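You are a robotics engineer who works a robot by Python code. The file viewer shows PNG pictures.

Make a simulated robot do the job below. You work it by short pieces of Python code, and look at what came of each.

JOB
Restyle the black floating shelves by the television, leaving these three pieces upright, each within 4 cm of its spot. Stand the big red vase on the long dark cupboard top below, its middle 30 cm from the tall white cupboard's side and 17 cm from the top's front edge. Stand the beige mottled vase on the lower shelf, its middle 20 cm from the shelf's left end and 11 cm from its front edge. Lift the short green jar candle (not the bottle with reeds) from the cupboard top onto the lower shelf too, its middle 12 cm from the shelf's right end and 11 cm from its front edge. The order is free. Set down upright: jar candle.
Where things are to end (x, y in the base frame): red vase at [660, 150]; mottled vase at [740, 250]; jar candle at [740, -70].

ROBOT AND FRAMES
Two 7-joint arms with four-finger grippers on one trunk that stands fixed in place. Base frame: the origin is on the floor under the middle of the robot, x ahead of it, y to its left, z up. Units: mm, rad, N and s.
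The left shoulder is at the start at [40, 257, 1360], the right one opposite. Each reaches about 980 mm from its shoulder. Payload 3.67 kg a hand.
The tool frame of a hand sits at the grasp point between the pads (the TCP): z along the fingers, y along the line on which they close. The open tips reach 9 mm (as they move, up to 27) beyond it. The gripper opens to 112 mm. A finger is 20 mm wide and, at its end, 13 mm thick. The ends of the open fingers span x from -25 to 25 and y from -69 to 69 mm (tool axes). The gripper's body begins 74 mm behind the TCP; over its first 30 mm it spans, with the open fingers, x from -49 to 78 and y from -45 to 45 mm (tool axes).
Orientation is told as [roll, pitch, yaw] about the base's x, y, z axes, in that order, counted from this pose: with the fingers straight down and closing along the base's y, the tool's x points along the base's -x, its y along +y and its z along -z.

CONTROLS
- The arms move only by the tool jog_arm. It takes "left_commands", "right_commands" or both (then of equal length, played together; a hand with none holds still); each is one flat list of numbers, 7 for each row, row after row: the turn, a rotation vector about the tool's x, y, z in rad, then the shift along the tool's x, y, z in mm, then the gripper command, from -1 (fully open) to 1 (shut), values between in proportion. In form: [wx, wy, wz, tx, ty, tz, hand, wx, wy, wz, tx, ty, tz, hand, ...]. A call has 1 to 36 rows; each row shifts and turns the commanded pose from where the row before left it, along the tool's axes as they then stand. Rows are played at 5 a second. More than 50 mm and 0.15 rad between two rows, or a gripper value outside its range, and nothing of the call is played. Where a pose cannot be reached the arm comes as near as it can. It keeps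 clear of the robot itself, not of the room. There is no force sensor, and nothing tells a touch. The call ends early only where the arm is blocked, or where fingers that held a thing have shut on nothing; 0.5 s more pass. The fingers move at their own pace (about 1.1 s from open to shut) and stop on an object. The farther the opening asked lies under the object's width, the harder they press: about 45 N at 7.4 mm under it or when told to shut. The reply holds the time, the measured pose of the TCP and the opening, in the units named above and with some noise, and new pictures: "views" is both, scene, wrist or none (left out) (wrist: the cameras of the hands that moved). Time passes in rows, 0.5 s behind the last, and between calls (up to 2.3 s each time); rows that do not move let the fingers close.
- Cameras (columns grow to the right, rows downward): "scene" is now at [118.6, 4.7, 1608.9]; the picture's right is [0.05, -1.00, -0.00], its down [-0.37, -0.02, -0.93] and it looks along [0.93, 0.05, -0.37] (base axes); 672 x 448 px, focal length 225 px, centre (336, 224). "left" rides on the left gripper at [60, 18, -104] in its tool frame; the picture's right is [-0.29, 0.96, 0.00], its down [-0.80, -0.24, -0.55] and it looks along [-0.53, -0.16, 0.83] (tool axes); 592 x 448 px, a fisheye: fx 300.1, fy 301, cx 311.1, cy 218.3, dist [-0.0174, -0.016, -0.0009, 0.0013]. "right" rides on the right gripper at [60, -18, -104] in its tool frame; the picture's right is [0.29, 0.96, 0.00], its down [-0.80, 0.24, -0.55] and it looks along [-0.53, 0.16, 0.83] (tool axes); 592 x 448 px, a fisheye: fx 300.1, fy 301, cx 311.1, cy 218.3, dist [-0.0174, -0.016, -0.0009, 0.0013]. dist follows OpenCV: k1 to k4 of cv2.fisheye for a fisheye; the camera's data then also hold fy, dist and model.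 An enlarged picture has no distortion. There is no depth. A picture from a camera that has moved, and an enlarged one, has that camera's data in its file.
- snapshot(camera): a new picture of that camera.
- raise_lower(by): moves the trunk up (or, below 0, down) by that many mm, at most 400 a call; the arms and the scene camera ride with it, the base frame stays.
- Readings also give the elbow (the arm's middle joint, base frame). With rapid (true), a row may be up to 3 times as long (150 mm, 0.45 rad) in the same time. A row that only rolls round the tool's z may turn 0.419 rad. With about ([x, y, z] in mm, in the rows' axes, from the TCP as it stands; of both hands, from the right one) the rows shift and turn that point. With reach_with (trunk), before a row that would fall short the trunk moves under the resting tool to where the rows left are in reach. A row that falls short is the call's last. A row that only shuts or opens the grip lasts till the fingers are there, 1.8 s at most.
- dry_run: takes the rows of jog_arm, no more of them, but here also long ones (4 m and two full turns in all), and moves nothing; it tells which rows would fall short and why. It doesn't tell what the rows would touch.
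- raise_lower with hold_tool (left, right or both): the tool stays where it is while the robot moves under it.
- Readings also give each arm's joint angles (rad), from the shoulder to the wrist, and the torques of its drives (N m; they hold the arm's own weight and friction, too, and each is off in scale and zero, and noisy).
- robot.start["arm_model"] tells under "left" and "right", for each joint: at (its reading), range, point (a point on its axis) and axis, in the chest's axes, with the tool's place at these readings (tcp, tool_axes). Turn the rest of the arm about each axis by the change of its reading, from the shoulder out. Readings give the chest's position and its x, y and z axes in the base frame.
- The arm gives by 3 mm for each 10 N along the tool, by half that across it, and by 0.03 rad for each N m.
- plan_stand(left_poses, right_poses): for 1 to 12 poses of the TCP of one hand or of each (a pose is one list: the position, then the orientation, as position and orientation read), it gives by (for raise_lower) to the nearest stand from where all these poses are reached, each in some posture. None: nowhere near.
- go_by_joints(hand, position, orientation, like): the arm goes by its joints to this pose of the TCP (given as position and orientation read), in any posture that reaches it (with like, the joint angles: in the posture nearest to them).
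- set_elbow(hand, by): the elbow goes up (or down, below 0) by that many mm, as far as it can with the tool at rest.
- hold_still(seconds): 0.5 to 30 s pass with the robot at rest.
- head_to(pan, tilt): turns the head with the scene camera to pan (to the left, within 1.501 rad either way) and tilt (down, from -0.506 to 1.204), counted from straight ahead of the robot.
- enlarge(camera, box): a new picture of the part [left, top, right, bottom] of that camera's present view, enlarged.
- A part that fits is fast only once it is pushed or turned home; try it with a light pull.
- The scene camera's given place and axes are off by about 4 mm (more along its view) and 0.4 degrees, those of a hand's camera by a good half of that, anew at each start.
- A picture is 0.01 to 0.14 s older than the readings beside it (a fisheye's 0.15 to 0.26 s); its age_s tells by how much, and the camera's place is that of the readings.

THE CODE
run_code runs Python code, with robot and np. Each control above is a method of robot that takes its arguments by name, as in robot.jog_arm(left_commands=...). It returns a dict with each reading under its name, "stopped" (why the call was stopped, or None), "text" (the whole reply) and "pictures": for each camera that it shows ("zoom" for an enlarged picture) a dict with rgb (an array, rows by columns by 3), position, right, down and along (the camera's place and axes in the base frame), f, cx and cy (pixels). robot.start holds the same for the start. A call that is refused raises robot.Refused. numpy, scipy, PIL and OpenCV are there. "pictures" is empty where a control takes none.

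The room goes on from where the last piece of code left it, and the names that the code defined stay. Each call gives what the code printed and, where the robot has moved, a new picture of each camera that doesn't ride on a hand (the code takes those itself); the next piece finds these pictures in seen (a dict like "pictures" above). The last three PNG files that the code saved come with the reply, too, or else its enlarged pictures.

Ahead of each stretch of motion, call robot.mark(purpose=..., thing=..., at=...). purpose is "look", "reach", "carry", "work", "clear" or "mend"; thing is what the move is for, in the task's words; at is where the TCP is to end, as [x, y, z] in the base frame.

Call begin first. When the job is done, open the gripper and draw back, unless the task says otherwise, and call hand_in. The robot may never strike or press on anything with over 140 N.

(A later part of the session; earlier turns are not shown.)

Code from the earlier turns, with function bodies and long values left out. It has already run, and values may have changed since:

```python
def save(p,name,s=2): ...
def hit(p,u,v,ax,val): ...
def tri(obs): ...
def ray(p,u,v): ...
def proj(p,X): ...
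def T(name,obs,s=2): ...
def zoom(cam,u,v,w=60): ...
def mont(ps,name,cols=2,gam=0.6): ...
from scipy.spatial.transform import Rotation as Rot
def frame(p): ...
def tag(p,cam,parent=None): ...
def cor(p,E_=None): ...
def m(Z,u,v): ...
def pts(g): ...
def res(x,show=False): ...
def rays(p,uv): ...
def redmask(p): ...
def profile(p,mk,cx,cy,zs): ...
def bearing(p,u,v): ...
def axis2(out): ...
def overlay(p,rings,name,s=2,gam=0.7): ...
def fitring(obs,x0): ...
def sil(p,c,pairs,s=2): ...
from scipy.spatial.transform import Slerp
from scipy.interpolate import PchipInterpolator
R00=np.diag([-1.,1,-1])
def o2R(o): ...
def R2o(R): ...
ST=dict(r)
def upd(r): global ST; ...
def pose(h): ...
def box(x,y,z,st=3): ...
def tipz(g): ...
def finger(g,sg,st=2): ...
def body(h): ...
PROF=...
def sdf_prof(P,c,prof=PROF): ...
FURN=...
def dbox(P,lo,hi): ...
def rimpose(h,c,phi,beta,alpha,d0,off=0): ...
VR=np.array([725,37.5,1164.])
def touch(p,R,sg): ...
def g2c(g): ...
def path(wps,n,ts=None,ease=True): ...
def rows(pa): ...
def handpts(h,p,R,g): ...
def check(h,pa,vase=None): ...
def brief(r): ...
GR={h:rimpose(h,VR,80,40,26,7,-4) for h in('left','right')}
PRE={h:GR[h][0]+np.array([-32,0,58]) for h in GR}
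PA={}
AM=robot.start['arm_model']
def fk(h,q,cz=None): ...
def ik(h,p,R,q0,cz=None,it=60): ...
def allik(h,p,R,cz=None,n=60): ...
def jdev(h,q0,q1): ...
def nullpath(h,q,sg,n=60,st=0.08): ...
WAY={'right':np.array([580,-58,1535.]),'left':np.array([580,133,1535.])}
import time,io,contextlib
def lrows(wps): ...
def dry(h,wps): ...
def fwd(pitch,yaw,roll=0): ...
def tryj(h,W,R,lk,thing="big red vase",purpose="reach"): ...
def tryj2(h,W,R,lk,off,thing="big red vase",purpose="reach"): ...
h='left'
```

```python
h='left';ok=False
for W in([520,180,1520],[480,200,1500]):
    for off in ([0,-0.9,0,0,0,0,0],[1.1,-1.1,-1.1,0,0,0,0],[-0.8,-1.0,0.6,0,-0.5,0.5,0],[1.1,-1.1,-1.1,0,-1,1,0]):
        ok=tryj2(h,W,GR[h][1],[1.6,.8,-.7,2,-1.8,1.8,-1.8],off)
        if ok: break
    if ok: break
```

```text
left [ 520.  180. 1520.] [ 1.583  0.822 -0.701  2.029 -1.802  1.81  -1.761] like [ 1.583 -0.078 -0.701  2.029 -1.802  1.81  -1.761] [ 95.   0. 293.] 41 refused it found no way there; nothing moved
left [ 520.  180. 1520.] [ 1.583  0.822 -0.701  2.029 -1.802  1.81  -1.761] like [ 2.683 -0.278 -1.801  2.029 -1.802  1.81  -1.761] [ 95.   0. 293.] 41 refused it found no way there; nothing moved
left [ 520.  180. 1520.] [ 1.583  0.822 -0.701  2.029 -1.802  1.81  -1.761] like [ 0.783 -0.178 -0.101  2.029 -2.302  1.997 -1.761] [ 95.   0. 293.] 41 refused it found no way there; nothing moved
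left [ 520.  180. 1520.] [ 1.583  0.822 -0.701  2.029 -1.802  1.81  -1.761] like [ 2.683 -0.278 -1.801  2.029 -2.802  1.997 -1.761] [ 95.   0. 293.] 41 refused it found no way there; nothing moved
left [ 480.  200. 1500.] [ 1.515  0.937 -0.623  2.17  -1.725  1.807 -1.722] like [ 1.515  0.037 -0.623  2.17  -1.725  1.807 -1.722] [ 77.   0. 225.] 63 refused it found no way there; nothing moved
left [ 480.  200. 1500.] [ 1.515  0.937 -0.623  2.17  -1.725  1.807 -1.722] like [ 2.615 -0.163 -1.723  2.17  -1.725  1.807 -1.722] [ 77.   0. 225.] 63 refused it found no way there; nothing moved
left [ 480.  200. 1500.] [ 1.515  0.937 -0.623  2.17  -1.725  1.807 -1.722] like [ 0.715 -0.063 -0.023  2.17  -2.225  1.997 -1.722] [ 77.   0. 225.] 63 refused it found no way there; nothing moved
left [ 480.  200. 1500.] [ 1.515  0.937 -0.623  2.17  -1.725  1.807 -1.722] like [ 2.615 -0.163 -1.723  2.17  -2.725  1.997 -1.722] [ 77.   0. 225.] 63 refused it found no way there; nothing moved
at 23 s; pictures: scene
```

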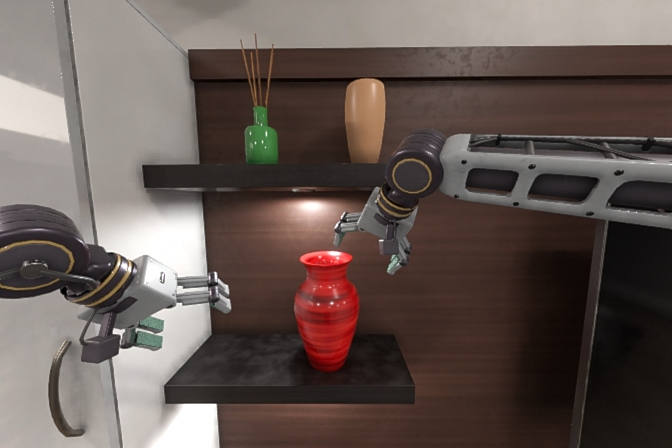

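```python
h='right';R=GR[h][1];rs=np.random.RandomState(0);found=[]
t0=time.time();n=0
while time.time()-t0<50:
    A=np.array([rs.uniform(250,560),rs.uniform(-650,-300),rs.uniform(1000,1600)]).round()
    B=np.array([rs.uniform(400,570),rs.uniform(-400,-100),rs.uniform(800,1400)]).round()
    tx=dry(h,[(A,R),(B,R),(WAY[h]+[0,0,-30],R),GR[h]])['text'];n+=1
    if 'fall short' not in tx: found.append((A,B));print(A,B,tx[:100])
print(n,len(found))
```

```text
[ 440. -434. 1566.] [ 516. -292. 1062.] every row is in reach
[ 466. -629. 1400.] [ 514. -337.  877.] every row is in reach
[ 342. -608. 1191.] [ 470. -381. 1215.] every row is in reach
[ 474. -347. 1585.] [ 545. -396. 1016.] every row is in reach
[ 476. -590. 1313.] [ 409. -340.  811.] every row is in reach
[ 496. -572. 1207.] [ 558. -189.  819.] every row is in reach
37 6
at 23 s; pictures: scene
```

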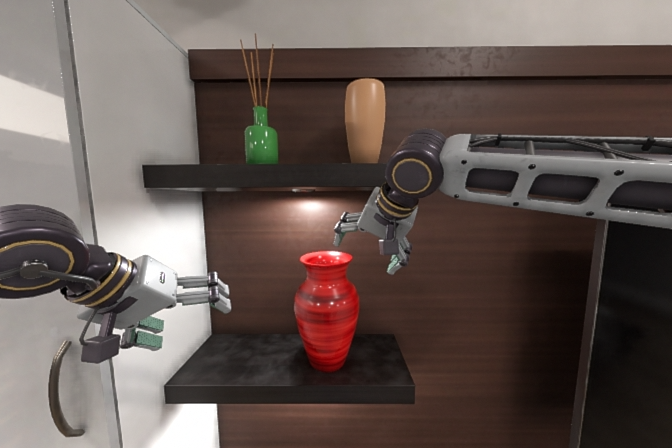

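```python
VT=np.array([660,152,612.])
def carry(h):
    p,R=GR[h];d=VT-VR+[0,0,480]
    return [(PRE[h],R),(p,R),(p+[-205,40,15],R),(p+[-205,d[1],d[2]+30],R),(p+d,R)]
print('left',dry('left',carry('left'))['text'])
h='right';R=GR[h][1]
print('right',dry(h,[([474,-347,1585],R),([545,-396,1016],R),(WAY[h]+[0,0,-30],R)]+carry(h))['text'])
def cost(w): return sum(max(np.linalg.norm(np.array(a[0])-b[0])/50,Rot.from_matrix(a[1].T@b[1]).magnitude()/.15) for a,b in zip(w[:-1],w[1:]))
t0=time.time();n=0;found=[]
while time.time()-t0<100:
    RA=fwd(rs.uniform(10,45),rs.uniform(15,70),0);RB=fwd(rs.uniform(-10,30),rs.uniform(0,50),0)
    ro=Rot.from_matrix(fwd(43.5,17.6).T@R).as_matrix()
    A=np.array([rs.uniform(400,570),rs.uniform(-450,-150),rs.uniform(1300,1560)]).round()
    B=np.array([rs.uniform(450,580),rs.uniform(-400,-100),rs.uniform(1150,1450)]).round()
    w=[pose(h),(A,RA@ro),(B,RB@ro),(WAY[h]+[0,-20,-30],R)];c=cost(w)
    if c>18: continue
    tx=dry(h,w[1:]+carry(h))['text'];n+=1
    if 'fall short' not in tx: found.append((c,w));print(round(c,1),A,RA[:,2],B,RB[:,2],'wrist',(A-221*RA[:,2]).round(),(B-221*RB[:,2]).round())
print(n,len(found))
```

```text
left every row is in reach
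right every row is in reach
16.5 [ 447. -411. 1402.] [ 0.662  0.618 -0.424] [ 574. -344. 1421.] [ 0.812  0.549 -0.198] wrist [ 301. -548. 1496.] [ 395. -465. 1465.]
16.2 [ 498. -241. 1475.] [ 0.734  0.43  -0.527] [ 573. -399. 1344.] [0.995 0.101 0.028] wrist [ 336. -336. 1591.] [ 353. -421. 1338.]
17.5 [ 462. -309. 1398.] [ 0.599  0.58  -0.553] [ 577. -348. 1248.] [ 0.644  0.764 -0.038] wrist [ 330. -437. 1520.] [ 435. -517. 1256.]
16.6 [ 500. -252. 1403.] [ 0.666  0.274 -0.694] [ 580. -294. 1366.] [0.95  0.294 0.107] wrist [ 353. -312. 1556.] [ 370. -359. 1342.]
16.5 [ 514. -347. 1486.] [ 0.841  0.484 -0.244] [ 533. -280. 1280.] [ 0.934  0.34  -0.107] wrist [ 328. -454. 1540.] [ 327. -355. 1304.]
17.5 [ 477. -302. 1502.] [ 0.87   0.39  -0.302] [ 560. -358. 1278.] [ 0.863  0.226 -0.453] wrist [ 285. -388. 1569.] [ 369. -408. 1378.]
14.2 [ 430. -305. 1336.] [ 0.59   0.788 -0.177] [ 497. -119. 1427.] [ 0.727  0.519 -0.451] wrist [ 300. -479. 1375.] [ 336. -234. 1527.]
15.4 [ 482. -293. 1522.] [ 0.825  0.496 -0.27 ] [ 566. -334. 1337.] [0.954 0.297 0.049] wrist [ 300. -403. 1582.] [ 355. -400. 1326.]
17.1 [ 483. -377. 1453.] [ 0.718  0.605 -0.343] [ 548. -329. 1336.] [0.924 0.347 0.159] wrist [ 324. -511. 1529.] [ 344. -406. 1301.]
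17.1 [ 563. -430. 1312.] [ 0.817  0.547 -0.182] [ 569. -308. 1317.] [ 0.67   0.632 -0.39 ] wrist [ 382. -551. 1352.] [ 421. -448. 1403.]
18.0 [ 429. -338. 1408.] [ 0.319  0.759 -0.568] [ 539. -311. 1241.] [ 0.739  0.6   -0.305] wrist [ 359. -506. 1534.] [ 376. -444. 1308.]
17.4 [ 478. -169. 1530.] [ 0.779  0.473 -0.412] [ 541. -253. 1190.] [ 0.828  0.535 -0.169] wrist [ 306. -274. 1621.] [ 358. -371. 1227.]
15.3 [ 426. -283. 1411.] [ 0.49   0.72  -0.492] [ 570. -368. 1445.] [ 0.656  0.666 -0.355] wrist [ 318. -442. 1520.] [ 425. -515. 1524.]
16.9 [ 563. -378. 1498.] [ 0.688  0.665 -0.291] [ 563. -231. 1287.] [ 0.877  0.382 -0.29 ] wrist [ 411. -525. 1562.] [ 369. -315. 1351.]
93 14
at 23 s; pictures: scene
```

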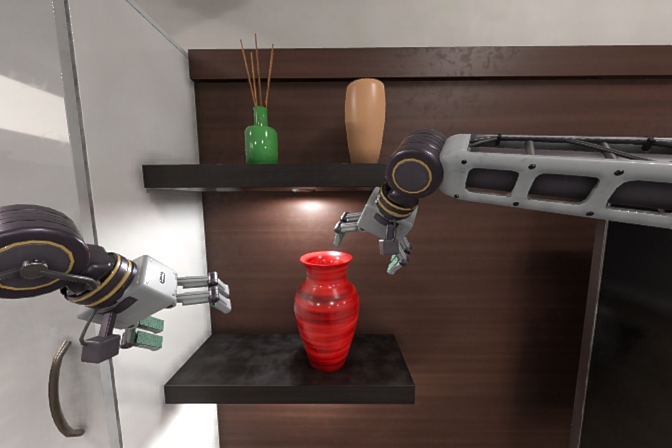

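```python
h='right';R=GR[h][1];OPT=[]
def dryp(h,pa,extra=()):
    return robot.dry_run(**{h+'_commands':lrows(list(pa)+[(np.array(w[0],float),w[1],40) for w in extra])})['text']
for i,(c,w) in enumerate(found):
    pa=path([(*w[0],112),(*w[1],90),(*w[2],70),(*w[3],45),(PRE[h],R,40)],27)
    tx=dryp(h,pa,carry(h)[1:]);P=np.vstack([handpts(h,*x)[::3] for x in pa[:-3]])
    print(i,round(c,1),tx[:70],round(min(dbox(P,*b).min() for b in FURN.values())),round(sdf_prof(P,VR).min()));OPT.append(pa)
    q=np.array(ST[h+'_joint angles']);Q=[]
    for a,b in zip(pa[:-1],pa[1:]):
        for x in path([a,b],3,ease=False)[1:]: q,e=ik(h,x[0],x[1],q,it=10)
        Q.append(q)
    Q=np.array(Q);print('   q2',Q[::3,1].round(2),'q1',Q[::3,0].round(2),'end',Q[-1].round(2))
```

```text
0 16.5 right hand would fall short: row 27, 28, 29, 30, 31 (row 27: joint 2 a 69 55
   q2 [2.46 2.02 1.43 1.17 1.12 1.44 1.89 2.39 2.57] q1 [-0.59 -0.53 -0.52 -0.51 -0.49 -0.51 -0.48 -0.48 -0.69] end [-1.05  2.57  1.66  1.58  1.46 -1.33  1.43]
1 16.2 right hand would fall short: row 27, 28, 29, 30, 31 (row 27: joint 2 a 68 55
   q2 [2.48 2.21 1.77 1.37 1.19 1.4  1.96 2.4  2.57] q1 [-0.59 -0.55 -0.55 -0.66 -0.6  -0.56 -0.47 -0.51 -0.69] end [-1.05  2.57  1.66  1.58  1.46 -1.33  1.43]
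2 17.5 every row is in reach 70 58
   q2 [2.47 2.13 1.63 1.31 1.27 1.41 1.81 2.36 2.57] q1 [-0.59 -0.54 -0.56 -0.63 -0.46 -0.56 -0.61 -0.51 -0.67] end [-1.06  2.57  1.67  1.58  1.46 -1.33  1.43]
3 16.6 right hand would fall short: row 27, 28, 29, 30, 31 (row 27: joint 2 a 69 56
   q2 [2.48 2.22 1.84 1.59 1.47 1.49 1.89 2.4  2.57] q1 [-0.59 -0.56 -0.55 -0.59 -0.7  -0.64 -0.51 -0.48 -0.68] end [-1.05  2.57  1.66  1.58  1.46 -1.33  1.43]
4 16.5 every row is in reach 66 54
   q2 [2.47 2.11 1.63 1.36 1.21 1.26 2.19 2.55 2.57] q1 [-0.59 -0.54 -0.53 -0.57 -0.74 -0.38 -0.13 -0.23 -0.69] end [-1.05  2.57  1.66  1.58  1.46 -1.33  1.43]
5 17.5 right hand would fall short: row 27, 28, 29, 30, 31 (row 27: joint 2 a 69 57
   q2 [2.47 2.14 1.62 1.36 1.32 1.49 1.94 2.37 2.57] q1 [-0.59 -0.5  -0.46 -0.53 -0.72 -0.71 -0.61 -0.59 -0.67] end [-1.06  2.57  1.67  1.58  1.46 -1.33  1.43]
6 14.2 right hand would fall short: row 16, 27, 28, 29, 30, 31 (row 16: joint 58 47
   q2 [2.46 2.05 1.41 1.02 0.95 1.43 2.01 2.4  2.57] q1 [-0.59 -0.58 -0.63 -0.64 -0.59 -0.62 -0.55 -0.54 -0.72] end [-1.05  2.57  1.66  1.58  1.46 -1.33  1.43]
7 15.4 every row is in reach 66 53
   q2 [2.47 2.15 1.67 1.39 1.24 1.33 1.99 2.46 2.57] q1 [-0.59 -0.52 -0.49 -0.54 -0.66 -0.44 -0.32 -0.39 -0.7 ] end [-1.05  2.57  1.66  1.58  1.46 -1.33  1.43]
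8 17.1 every row is in reach 68 55
   q2 [2.47 2.09 1.58 1.31 1.1  0.92 1.07 0.55 0.37] q1 [-0.59 -0.54 -0.53 -0.55 -0.66 -0.3   0.71  1.42  1.56] end [ 1.58  0.34 -0.79  1.57  0.95 -1.75  1.26]
9 17.1 right hand would fall short: row 27, 28, 29, 30, 31 (row 27: joint 2 a 69 57
   q2 [2.46 2.01 1.5  1.27 1.2  1.53 1.96 2.4  2.57] q1 [-0.6  -0.6  -0.68 -0.7  -0.6  -0.64 -0.54 -0.47 -0.68] end [-1.05  2.57  1.66  1.58  1.46 -1.33  1.43]
10 18.0 right hand would fall short: row 27, 28, 29, 30, 31 (row 27: joint 2 a 69 57
   q2 [2.46 2.06 1.57 1.39 1.26 1.43 1.82 2.32 2.55] q1 [-0.59 -0.56 -0.59 -0.65 -0.8  -0.94 -0.77 -0.66 -0.71] end [-1.06  2.57  1.67  1.58  1.46 -1.33  1.43]
11 17.4 right hand would fall short: row 27, 28, 29, 30, 31 (row 27: joint 2 a 68 57
   q2 [2.47 2.13 1.74 1.44 1.37 1.52 2.29 2.57 2.57] q1 [-0.59 -0.51 -0.54 -0.77 -0.68 -0.34 -0.13 -0.2  -0.67] end [-1.06  2.57  1.67  1.58  1.46 -1.33  1.43]
12 15.3 right hand would fall short: row 27, 28, 29, 30, 31 (row 27: joint 2 a 66 52
   q2 [2.47 2.13 1.61 1.33 1.46 1.6  1.93 2.4  2.57] q1 [-0.59 -0.56 -0.58 -0.6  -0.61 -0.61 -0.54 -0.51 -0.7 ] end [-1.05  2.57  1.66  1.58  1.46 -1.33  1.43]
13 16.9 right hand would fall short: row 27, 28, 29, 30, 31 (row 27: joint 2 a 68 57
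   q2 [2.47 2.11 1.72 1.56 1.45 1.61 1.95 2.34 2.55] q1 [-0.6  -0.6  -0.66 -0.73 -0.85 -0.99 -0.82 -0.68 -0.74] end [-1.05  2.57  1.66  1.58  1.46 -1.33  1.43]
at 23 s; pictures: scene
```

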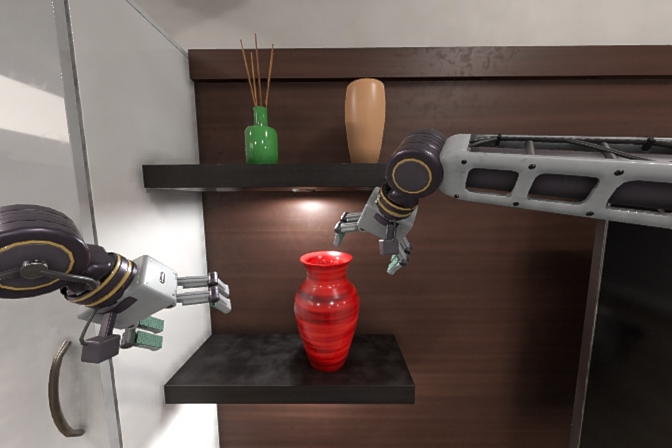

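```python
CMD={}
def jog(views=None,**pas):
    kw={h+'_commands':rows(pa) for h,pa in pas.items()}
    if views: kw['views']=views
    r=robot.jog_arm(**kw);brief(r)
    for h,pa in pas.items():
        CMD[h]=pa[-1];p,R=pose(h);print(' err',h,(p-pa[-1][0]).round(1),Rot.from_matrix(R@pa[-1][1].T).as_rotvec().round(3))
    return r
w=found[8][1]
pa=path([(*pose('right'),112),(*w[1],85),(w[2][0]+[0,0,-20],w[2][1],70)],16)
robot.mark(purpose="mend",thing="right elbow's posture, to reach the big red vase",at=pa[-1][0].tolist())
r=jog(right=pa)
for h in GR:
    s=1 if h=='left' else -1
    PA[h]=path([(*pose(h),ST[h+'_finger_gap']),(PRE[h]+[-70,35*s,-5],GR[h][1],44),(PRE[h],GR[h][1],40)],15);check(h,PA[h],VR);print(dryp(h,PA[h],carry(h)[1:]))
```

```text
LONG ROW 0.12319152247021138 57.631865543706176
Traceback (most recent call last):
  File "code30", line 12, in <module>
    r=jog(right=pa)
  File "code30", line 5, in jog
    r=robot.jog_arm(**kw);brief(r)
Refused: row 3 steps farther than a row can; nothing moved
at 23 s; pictures: scene
```

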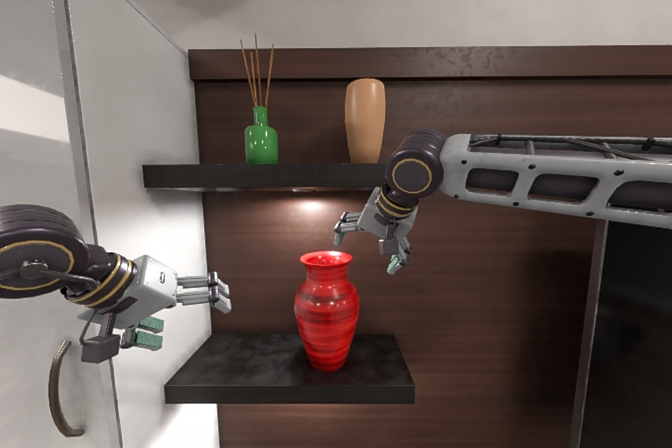

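```python
pa=path([(*pose('right'),112),(*w[1],85),(w[2][0]+[0,0,-20],w[2][1],70)],19)
robot.mark(purpose="mend",thing="right elbow's posture, to reach the big red vase",at=pa[-1][0].tolist())
r=jog(right=pa)
for h in GR:
    s=1 if h=='left' else -1
    PA[h]=path([(*pose(h),ST[h+'_finger_gap']),(PRE[h]+[-70,35*s,-5],GR[h][1],44),(PRE[h],GR[h][1],40)],15);check(h,PA[h],VR);print(dryp(h,PA[h],carry(h)[1:]))
```

```text
LONG ROW 0.10347336719677841 51.63586706203288
Traceback (most recent call last):
  File "code31", line 3, in <module>
    r=jog(right=pa)
  File "code30", line 5, in jog
    r=robot.jog_arm(**kw);brief(r)
Refused: row 4 steps farther than a row can; nothing moved
at 23 s; pictures: scene
```

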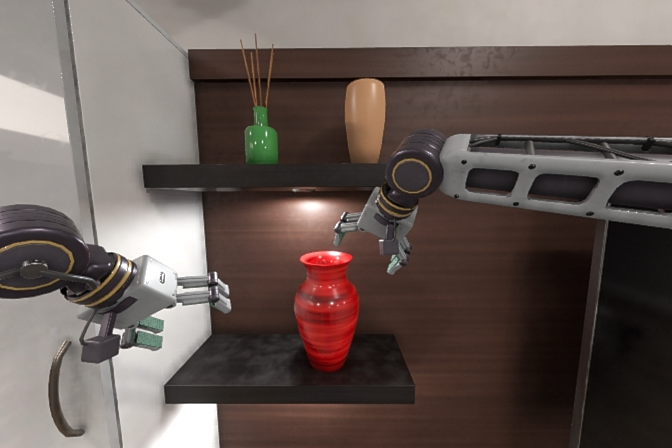

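```python
def path(wps,n,ease=True,ramp=0.2):
    P=np.array([w[0] for w in wps],float);Rs=Rot.from_matrix([w[1] for w in wps]);G=np.array([w[2] for w in wps],float)
    def arc(P,Rs): 
        t=np.r_[0,np.cumsum(np.maximum(np.linalg.norm(np.diff(P,axis=0),axis=1),(Rs[:-1].inv()*Rs[1:]).magnitude()*330)+1e-6)];return t/t[-1]
    ts=arc(P,Rs);fp=PchipInterpolator(ts,P);fr=Slerp(ts,Rs);f=np.linspace(0,1,300);a=arc(fp(f),fr(f))
    u=(np.arange(n)+.5)/n;v=np.minimum(1,np.minimum(u,1-u)/ramp+0.1) if ease else np.ones(n);s=np.clip(np.interp(np.r_[0,np.cumsum(v)]/v.sum(),a,f),0,1)
    return list(zip(fp(s),fr(s).as_matrix(),np.interp(s,ts,G)))
pa=path([(*pose('right'),112),(*w[1],85),(w[2][0]+[0,0,-20],w[2][1],70)],16)
robot.mark(purpose="mend",thing="right elbow's posture, to reach the big red vase",at=pa[-1][0].tolist())
r=jog(right=pa)
for h in GR:
    s=1 if h=='left' else -1
    PA[h]=path([(*pose(h),ST[h+'_finger_gap']),(PRE[h]+[-70,35*s,-5],GR[h][1],44),(PRE[h],GR[h][1],40)],15);check(h,PA[h],VR);print(dryp(h,PA[h],carry(h)[1:]))
```

```text
stopped None t 26.6 chest [3.6, -0.1, 1358.6]
left [480.6, 258.4, 1440.7] [-0.568, -0.615, 0.532] 112.2 q [0.387, 2.318, 0.133, 2.29, -0.981, 0.737, -2.065] tq [7.56, 8.28, 8.03, -8.92, -0.4, -1.3, 0.03] el [-21.3, 511.7, 1594.7]
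right [547.4, -327.6, 1312.9] [1.83, -0.9, -1.416] 68.7 q [-0.379, 0.843, 0.391, 2.374, 0.845, -0.244, 0.812] tq [11.05, 15.43, 7.4, 10.46, 0.19, 2.28, 0.24] el [-14.7, -524.5, 1138.7]
 err right [-0.6  1.4 -3.1] [0.005 0.001 0.001]
left {'upper': 28, 'lower': 287, 'top': 778, 'white': 118, 'wall': 160, 'tv': 799, 'handle': 163, 'red': [196, 192, 183, 170, 156, 142, 128, 114, 101, 87, 72, 57, 42, 29, 23, 20]}
every row is in reach
right {'upper': 28, 'lower': 186, 'top': 583, 'white': 455, 'wall': 160, 'tv': 382, 'handle': 524, 'red': [262, 256, 243, 225, 207, 190, 176, 161, 138, 118, 100, 84, 63, 38, 25, 20]}
every row is in reach
at 27 s; pictures: scene
```

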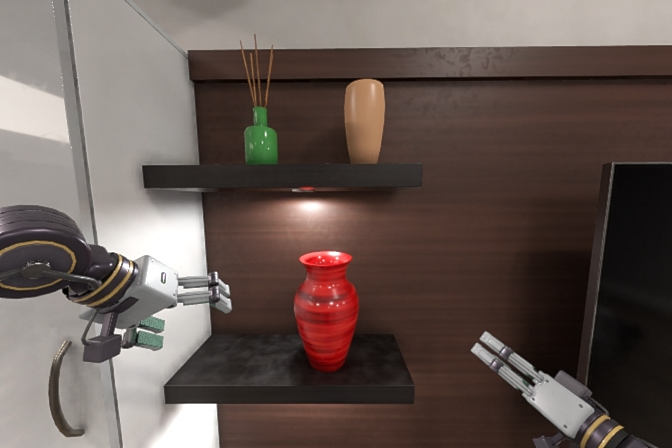

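```python
def snap(cam): return tag(robot.snapshot(camera=cam)['pictures'][cam],cam)
def zat(cam,X,w=100,P=None):
    P=P or snap(cam);u,v=proj(cor(P),X);return tag(zoom(cam,u,v,w),cam,P)
R1=snap('right');print(proj(cor(R1),[730,-67,1850]));R1z=zat('right',[725,37,1440],140,R1)
robot.mark(purpose="reach",thing="big red vase",at=PRE['right'].tolist())
r=jog(left=PA['left'],right=PA['right'])
ZZ=[zat('left',[725,37,1460],280),zat('right',[725,37,1460],280)]
save(R1,'r1.png');mont(ZZ,'m.png',gam=0.9);zs_=zat('scene',[700,37,1500],220);save(zs_,'s.png')
```

```text
[458.21  274.055]
stopped None t 30.8 chest [7.6, 0.7, 1358.1]
left [654.1, 120.9, 1515.7] [-0.565, -0.616, 0.525] 39.9 q [-0.585, 2.485, 1.075, 1.656, -1.286, 1.014, -1.843] tq [19.83, 2.48, 10.8, -7.5, -0.68, -1.19, 0.05] el [215.1, 448.0, 1597.4]
right [655.6, -45.1, 1517.3] [0.565, -0.616, -0.529] 39.9 q [1.606, 0.36, -0.815, 1.583, 0.979, -1.747, 1.288] tq [27.59, 0.73, 8.4, 2.25, -0.4, 1.45, 0.28] el [377.1, -358.5, 1392.5]
 err left [-1.7  0.   0.2] [ 0.001  0.001 -0.001]
 err right [-0.2  0.8  1.8] [-0.001  0.001 -0.003]
m.png 592 592
at 31 s; pictures: scene, r1.png, m.png, s.png
```

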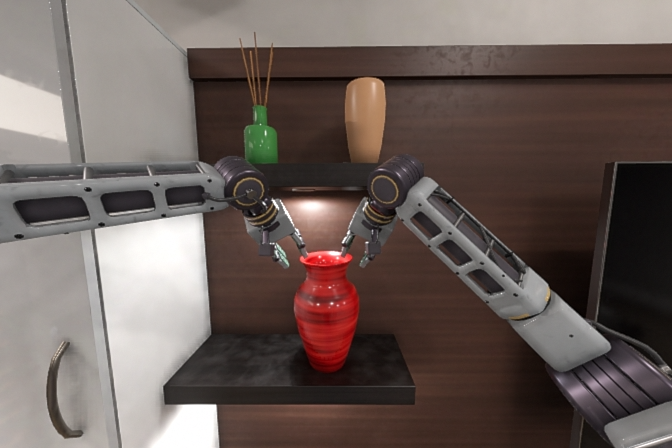

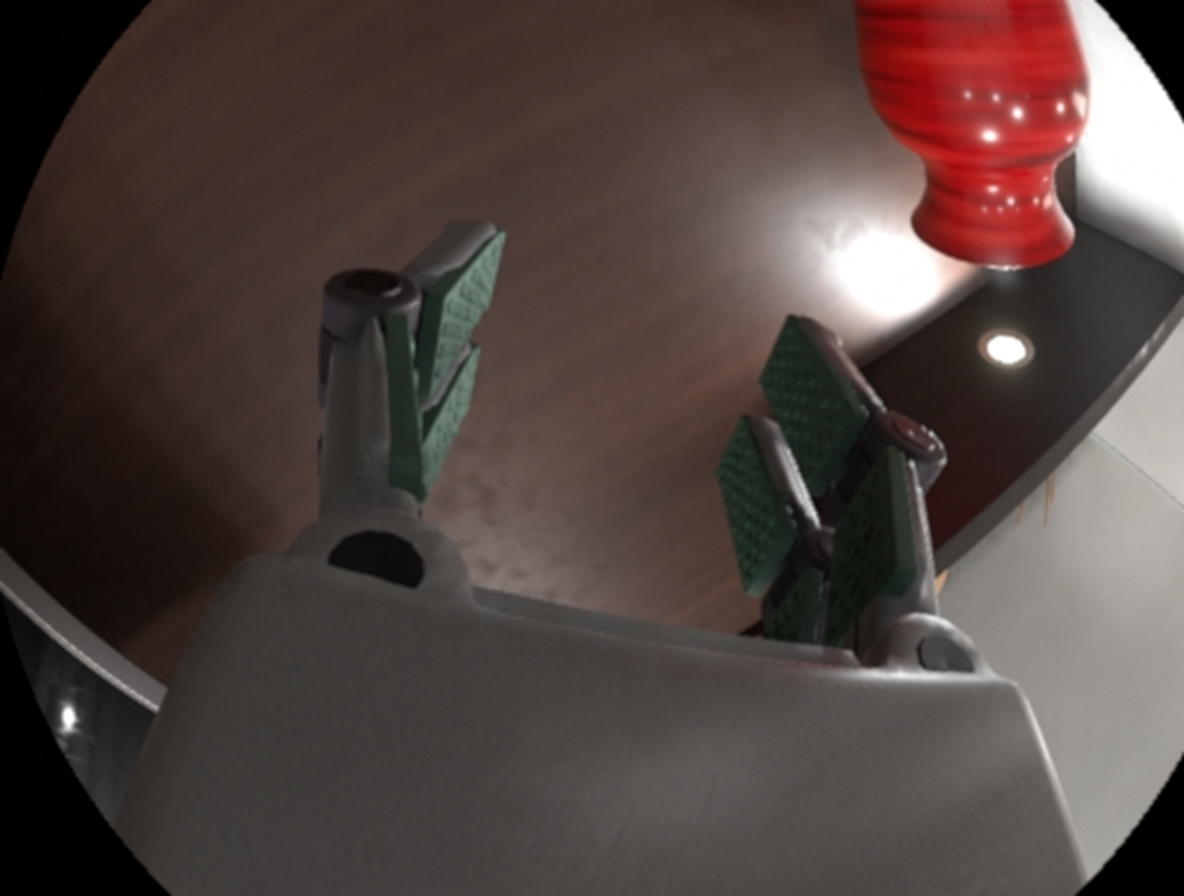

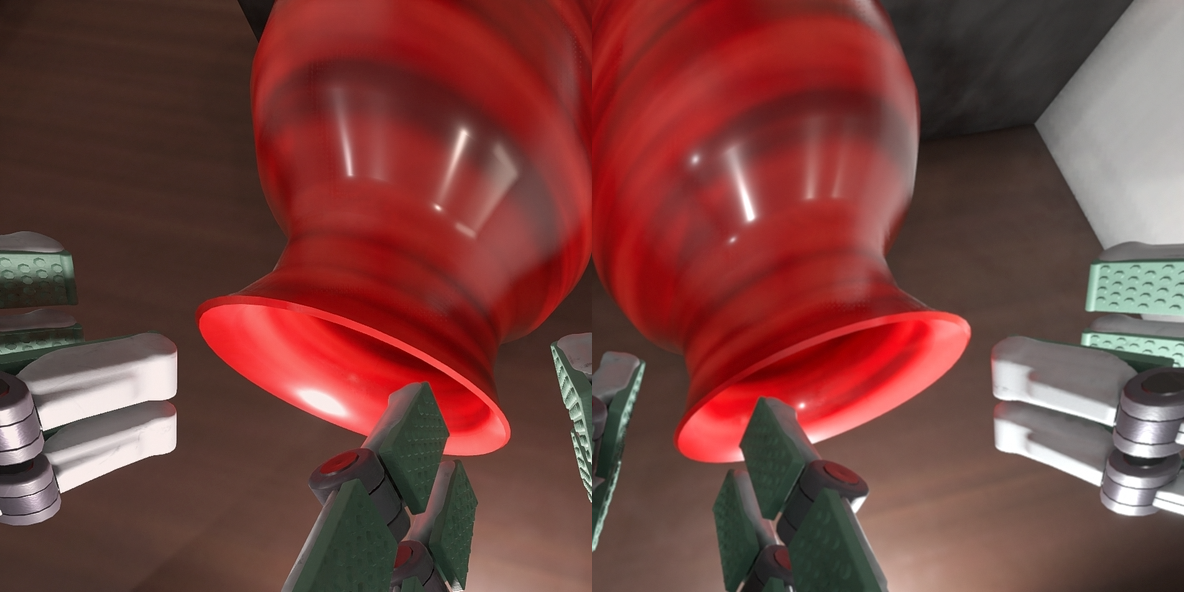

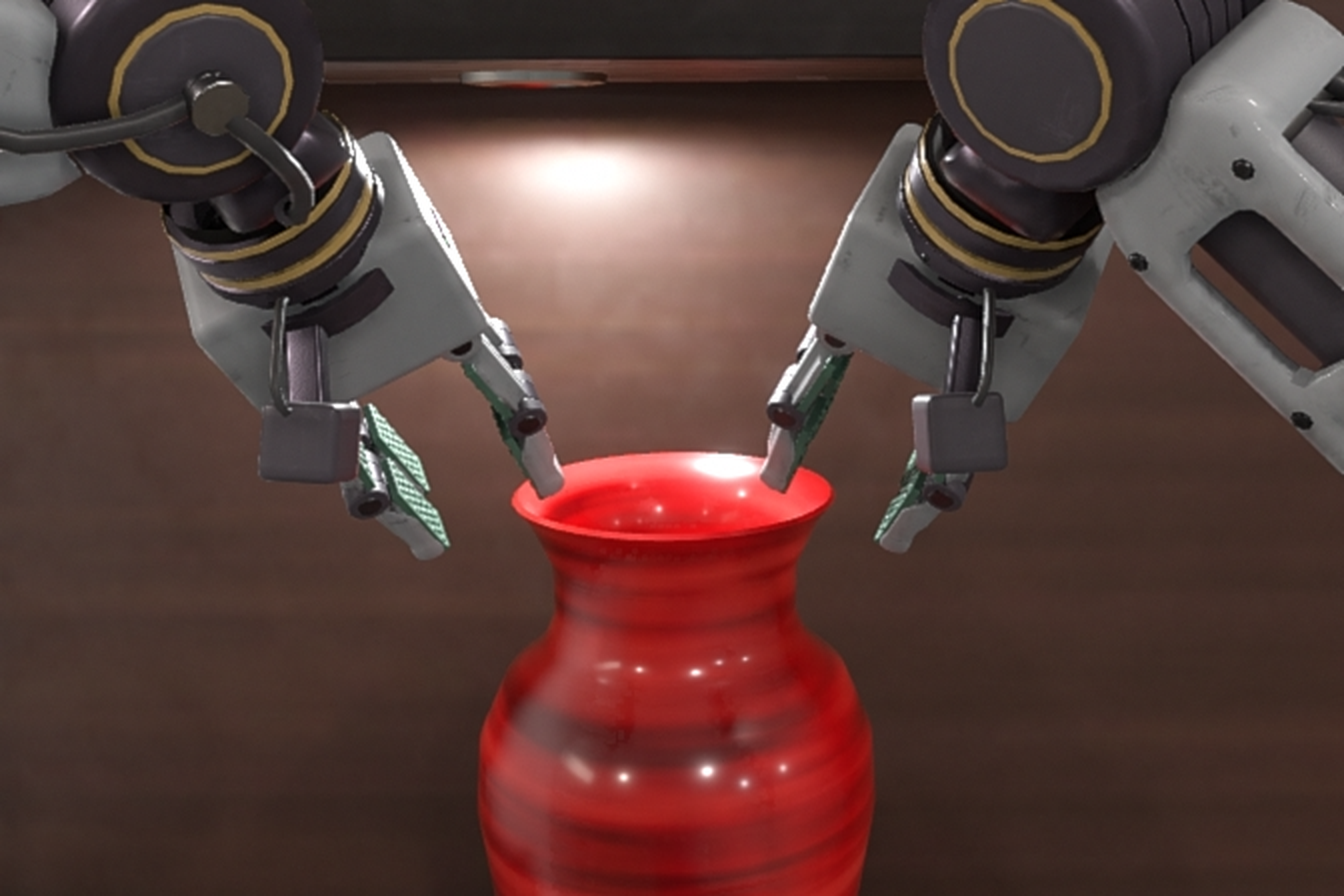

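```python
oL=(ZZ[0],np.array([(198,318),(240,295),(330,311),(420,349),(511,431),(470,456),(300,407),(230,362)]))
oR=(ZZ[1],np.array([(971,330),(920,310),(830,328),(740,372),(674,440),(715,463),(860,423),(940,375)])-[592,0])
rim=fitring([oL,oR],[725,37,1474,73]);fitring([oL],rim);fitring([oR],rim)
rings=[(rim[0],rim[1],rim[2]-309+z,r_) for r_,z in PROF[:12]]
overlay(ZZ[0],rings,'o1.png',1.5);overlay(R1z,rings,'o2.png',1.5)
```

```text
[ 727.804   35.597 1477.058   74.247] [-1.3 -4.9 -4.8 -3.4 -0.2 -1.3 -0.3  1.1  3.6  4.5  1.9  3.9  2.5 -4.
 -2.3 -1.1]
[ 695.392   52.121 1487.763   62.213] [ 0.9 -0.7 -1.1 -0.2  1.3 -2.3 -1.3  0.2]
[ 686.866   14.613 1492.998   57.704] [ 1.  -0.4 -2.3  0.4  1.5 -2.7 -1.1 -0.3]
at 31 s; pictures: o1.png, o2.png
```

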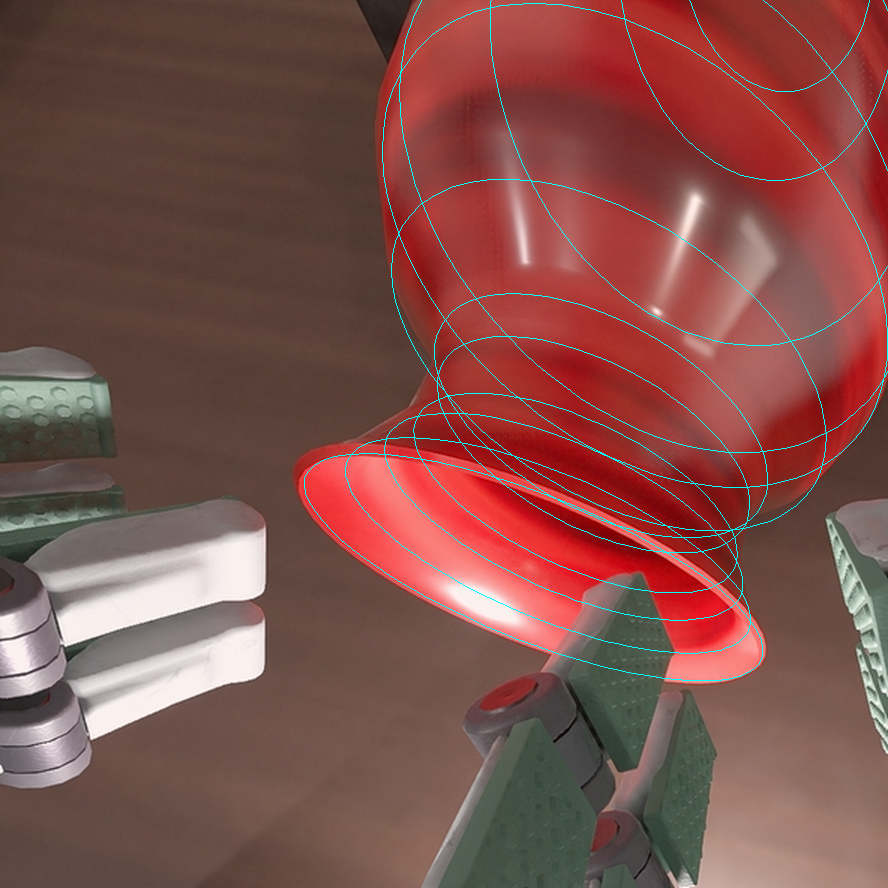

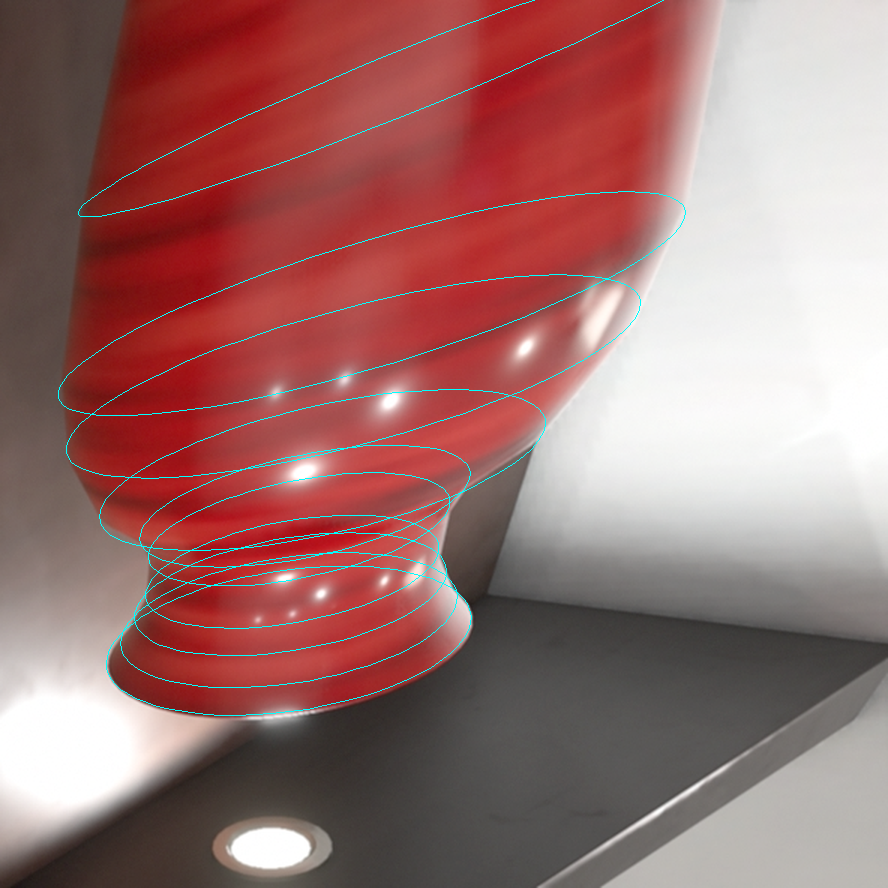

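```python
VR=np.array([727,36,1167.])
GR={h:rimpose(h,VR,80,40,26,7,-4) for h in('left','right')}
for h in GR:
    s=1 if h=='left' else -1
    PA[h]=path([(*pose(h),40),(GR[h][0]+[-24,8*s,26],GR[h][1],40),(GR[h][0],GR[h][1],32)],9);check(h,PA[h],VR)
robot.mark(purpose="reach",thing="big red vase",at=GR['right'][0].tolist())
r=jog(**PA)
ZZ=[zat('left',[725,60,1460],330),zat('right',[725,15,1460],330)]
mont(ZZ,'m.png',gam=0.9);zs_=zat('scene',[720,37,1470],140);overlay(zs_,[(VR[0],VR[1],1476,73.5)],'s.png',gam=1)
```

```text
left {'upper': 19, 'lower': 263, 'top': 815, 'white': 235, 'wall': 100, 'tv': 778, 'handle': 364, 'red': [20, 17, 10, 9, 12, 13, 11, 10, 9, 6]}
right {'upper': 19, 'lower': 263, 'top': 815, 'white': 439, 'wall': 100, 'tv': 605, 'handle': 509, 'red': [19, 16, 10, 10, 12, 13, 11, 10, 9, 6]}
stopped None t 33.0 chest [7.7, 1.5, 1358.6]
left [716.5, 100.3, 1471.5] [-0.565, -0.618, 0.526] 31.3 q [-0.829, 2.55, 1.215, 1.52, -1.445, 1.011, -1.838] tq [22.99, 1.59, 12.17, -6.65, -0.73, -1.19, 0.04] el [273.0, 428.9, 1562.6]
right [716.7, -28.1, 1471.2] [0.565, -0.619, -0.52] 31.8 q [1.559, 0.309, -0.871, 1.449, 0.911, -1.607, 1.22] tq [29.61, 0.78, 8.81, 4.43, -0.28, 1.53, 0.32] el [384.4, -341.1, 1377.1]
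 err left [ 0.7  0.9 -1. ] [ 0.002 -0.001  0.   ]
 err right [ 0.9 -0.7 -1.3] [-0.003 -0.002  0.006]
m.png 592 592
at 33 s; pictures: scene, m.png, s.png
```

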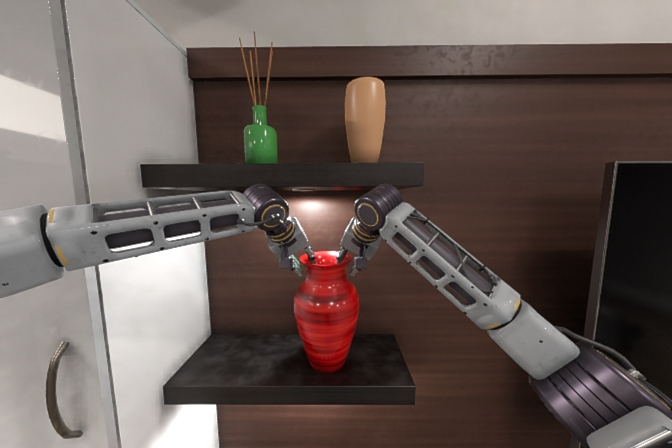

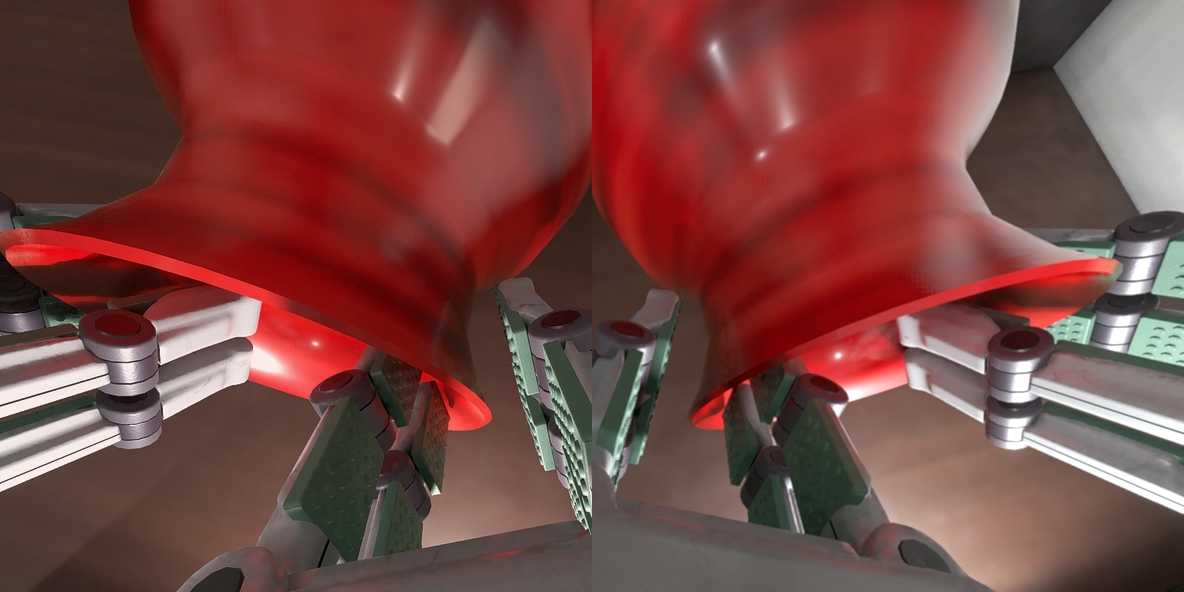

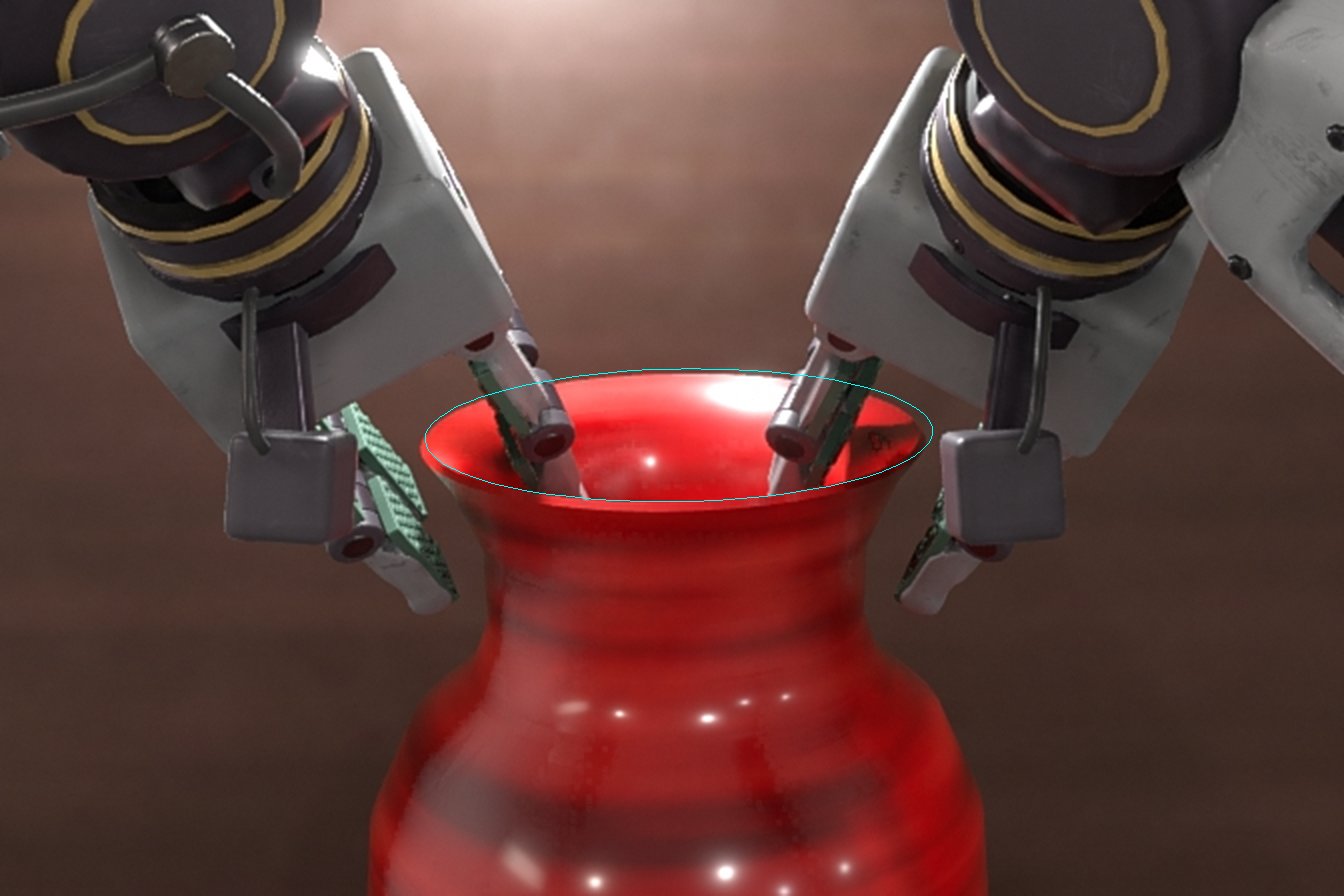

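```python
TQ0={h:np.array(ST[h+'_joint torques']) for h in GR}
def grip(**gs):
    r=robot.jog_arm(**{h+'_commands':[0,0,0,0,0,0,g2c(g)] for h,g in gs.items()});brief(r)
    for h,g in gs.items():
        CMD[h]=(CMD[h][0],CMD[h][1],g);p,R=pose(h);print(' err',h,(p-CMD[h][0]).round(1),Rot.from_matrix(R@CMD[h][1].T).as_rotvec().round(3))
    return r
robot.mark(purpose="reach",thing="big red vase",at=GR['right'][0].tolist())
r=grip(left=0,right=0)
ZZ=[zat('left',[725,60,1460],330),zat('right',[725,15,1460],330)]
def vrings(c,prof=PROF[:12]): return [(c[0],c[1],c[2]+z,r_) for r_,z in prof]
mont(ZZ,'m.png',gam=0.9);zs_=zat('scene',[720,37,1330],240);overlay(zs_,vrings([726,37,1164]),'s.png',gam=.8)
```

```text
stopped None t 34.0 chest [7.0, 2.7, 1360.6]
left [714.9, 100.0, 1473.1] [-0.539, -0.641, 0.483] 13.4 q [-0.827, 2.557, 1.216, 1.515, -1.443, 1.018, -1.876] tq [20.62, -2.29, 8.68, -8.06, -0.05, 0.12, 1.27] el [277.0, 424.5, 1558.8]
right [715.9, -23.8, 1472.0] [0.555, -0.631, -0.495] 13.5 q [1.564, 0.304, -0.873, 1.442, 0.916, -1.602, 1.199] tq [27.03, 6.25, 8.16, 0.56, -0.44, -1.44, 1.28] el [383.6, -338.6, 1379.0]
 err left [-0.9  0.6  0.6] [ 0.032 -0.011 -0.028]
 err right [ 0.1  3.6 -0.5] [-0.016 -0.008  0.025]
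m.png 592 592
at 34 s; pictures: scene, m.png, s.png
```

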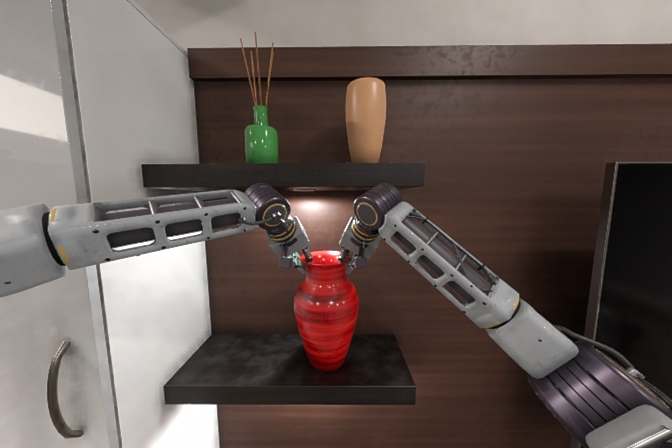

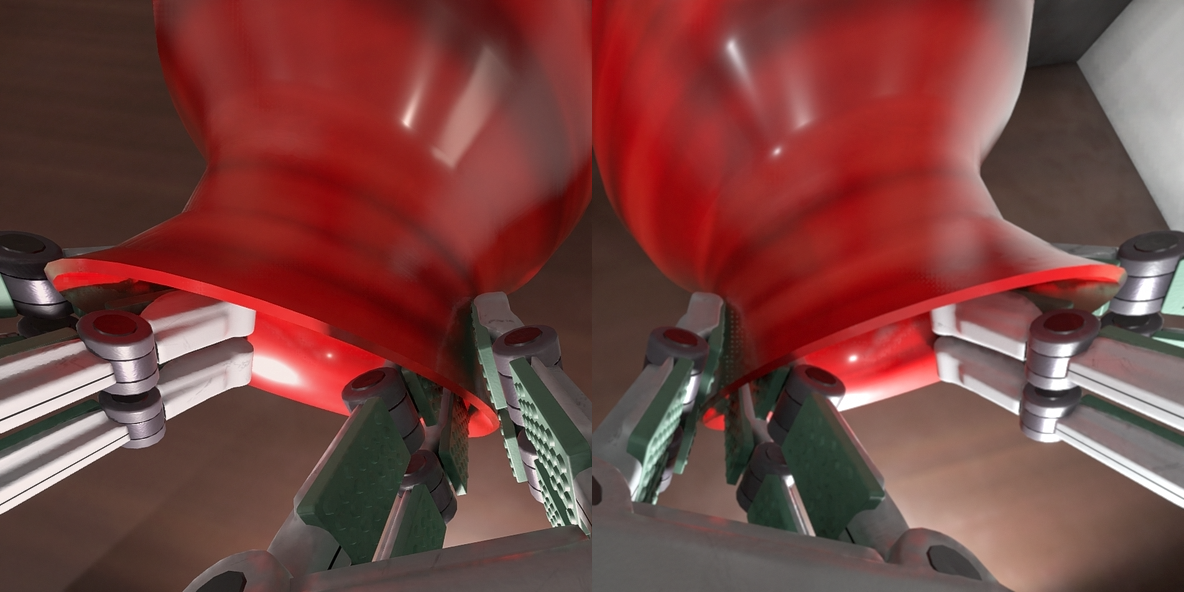

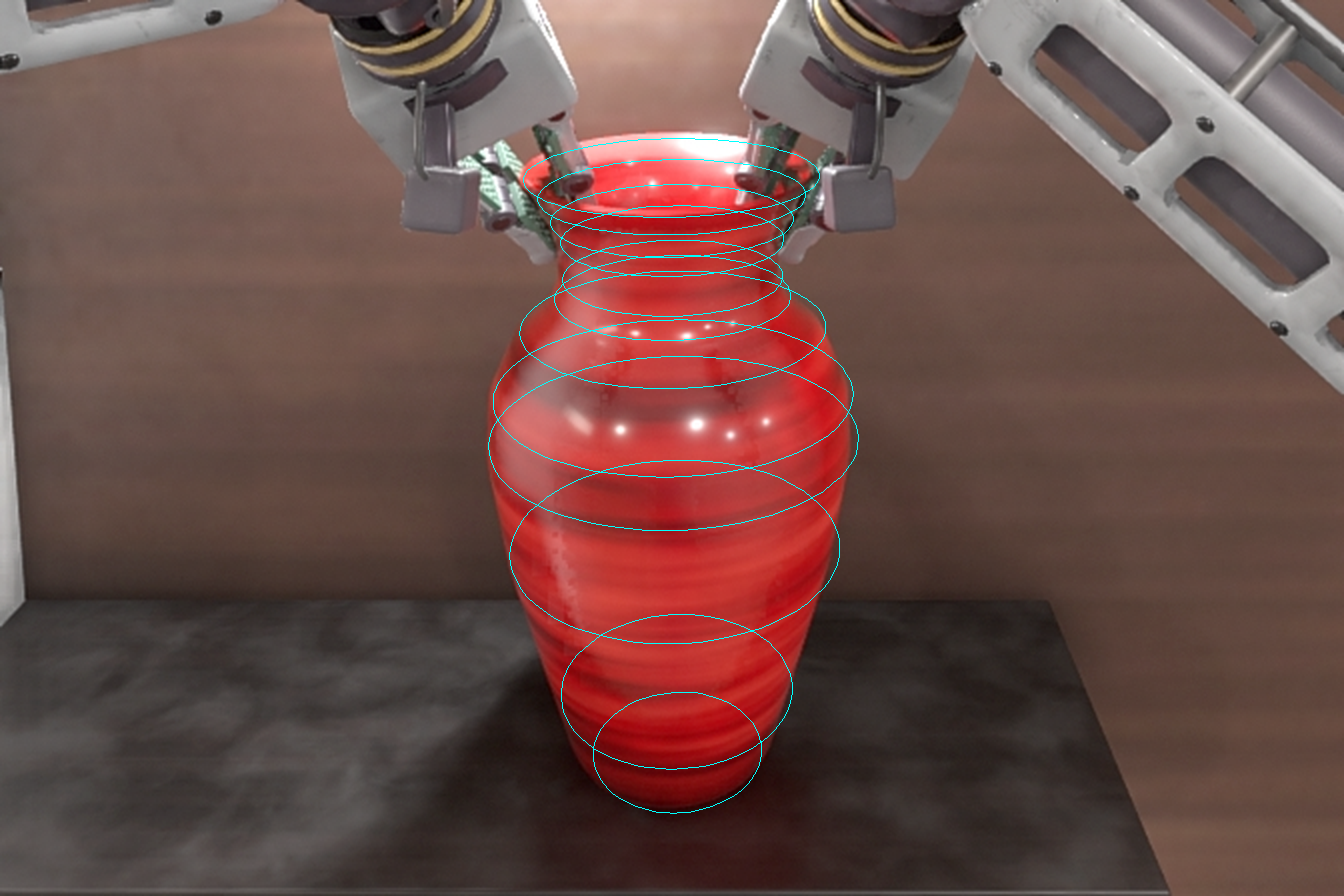

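```python
P_GRIP={h:pose(h) for h in GR};TQ1={h:np.array(ST[h+'_joint torques']) for h in GR}
def both(ds,n,g=0,**k): return {h:path([CMD[h]]+[(CMD[h][0]+np.array(d),CMD[h][1],g) for d in ds],n,**k) for h in GR}
robot.mark(purpose="carry",thing="big red vase",at=(GR['right'][0]+VT-VR).tolist())
r=jog(**both([[-2,0,14],[-25,0,24]],6))
zs_=zat('scene',[700,37,1350],240);overlay(zs_,vrings([701,39,1186]),'s.png',gam=.8)
ZZ=[zat('left',[700,40,1380],400),zat('right',[700,40,1380],400)]
overlay(ZZ[0],vrings([701,39,1186]),'o1.png',1.2);overlay(ZZ[1],vrings([701,39,1186]),'o2.png',1.2)
```

```text
stopped None t 35.7 chest [6.0, 1.0, 1357.4]
left [690.9, 100.3, 1495.3] [-0.565, -0.619, 0.526] 25.0 q [-0.796, 2.522, 1.255, 1.56, -1.436, 1.07, -1.822] tq [22.45, 2.56, 13.05, -6.93, -0.66, -1.61, -0.03] el [263.7, 436.8, 1563.1]
right [691.7, -28.8, 1497.1] [0.571, -0.618, -0.526] 22.4 q [1.587, 0.311, -0.843, 1.491, 0.93, -1.67, 1.248] tq [28.9, -0.37, 8.56, 3.21, -0.25, 1.54, 0.18] el [382.5, -340.6, 1384.8]
 err left [ 0.1  0.9 -1.2] [ 0.003 -0.002  0.   ]
 err right [ 0.9 -1.4  0.6] [ 0.002 -0.003  0.003]
at 36 s; pictures: scene, s.png, o1.png, o2.png
```

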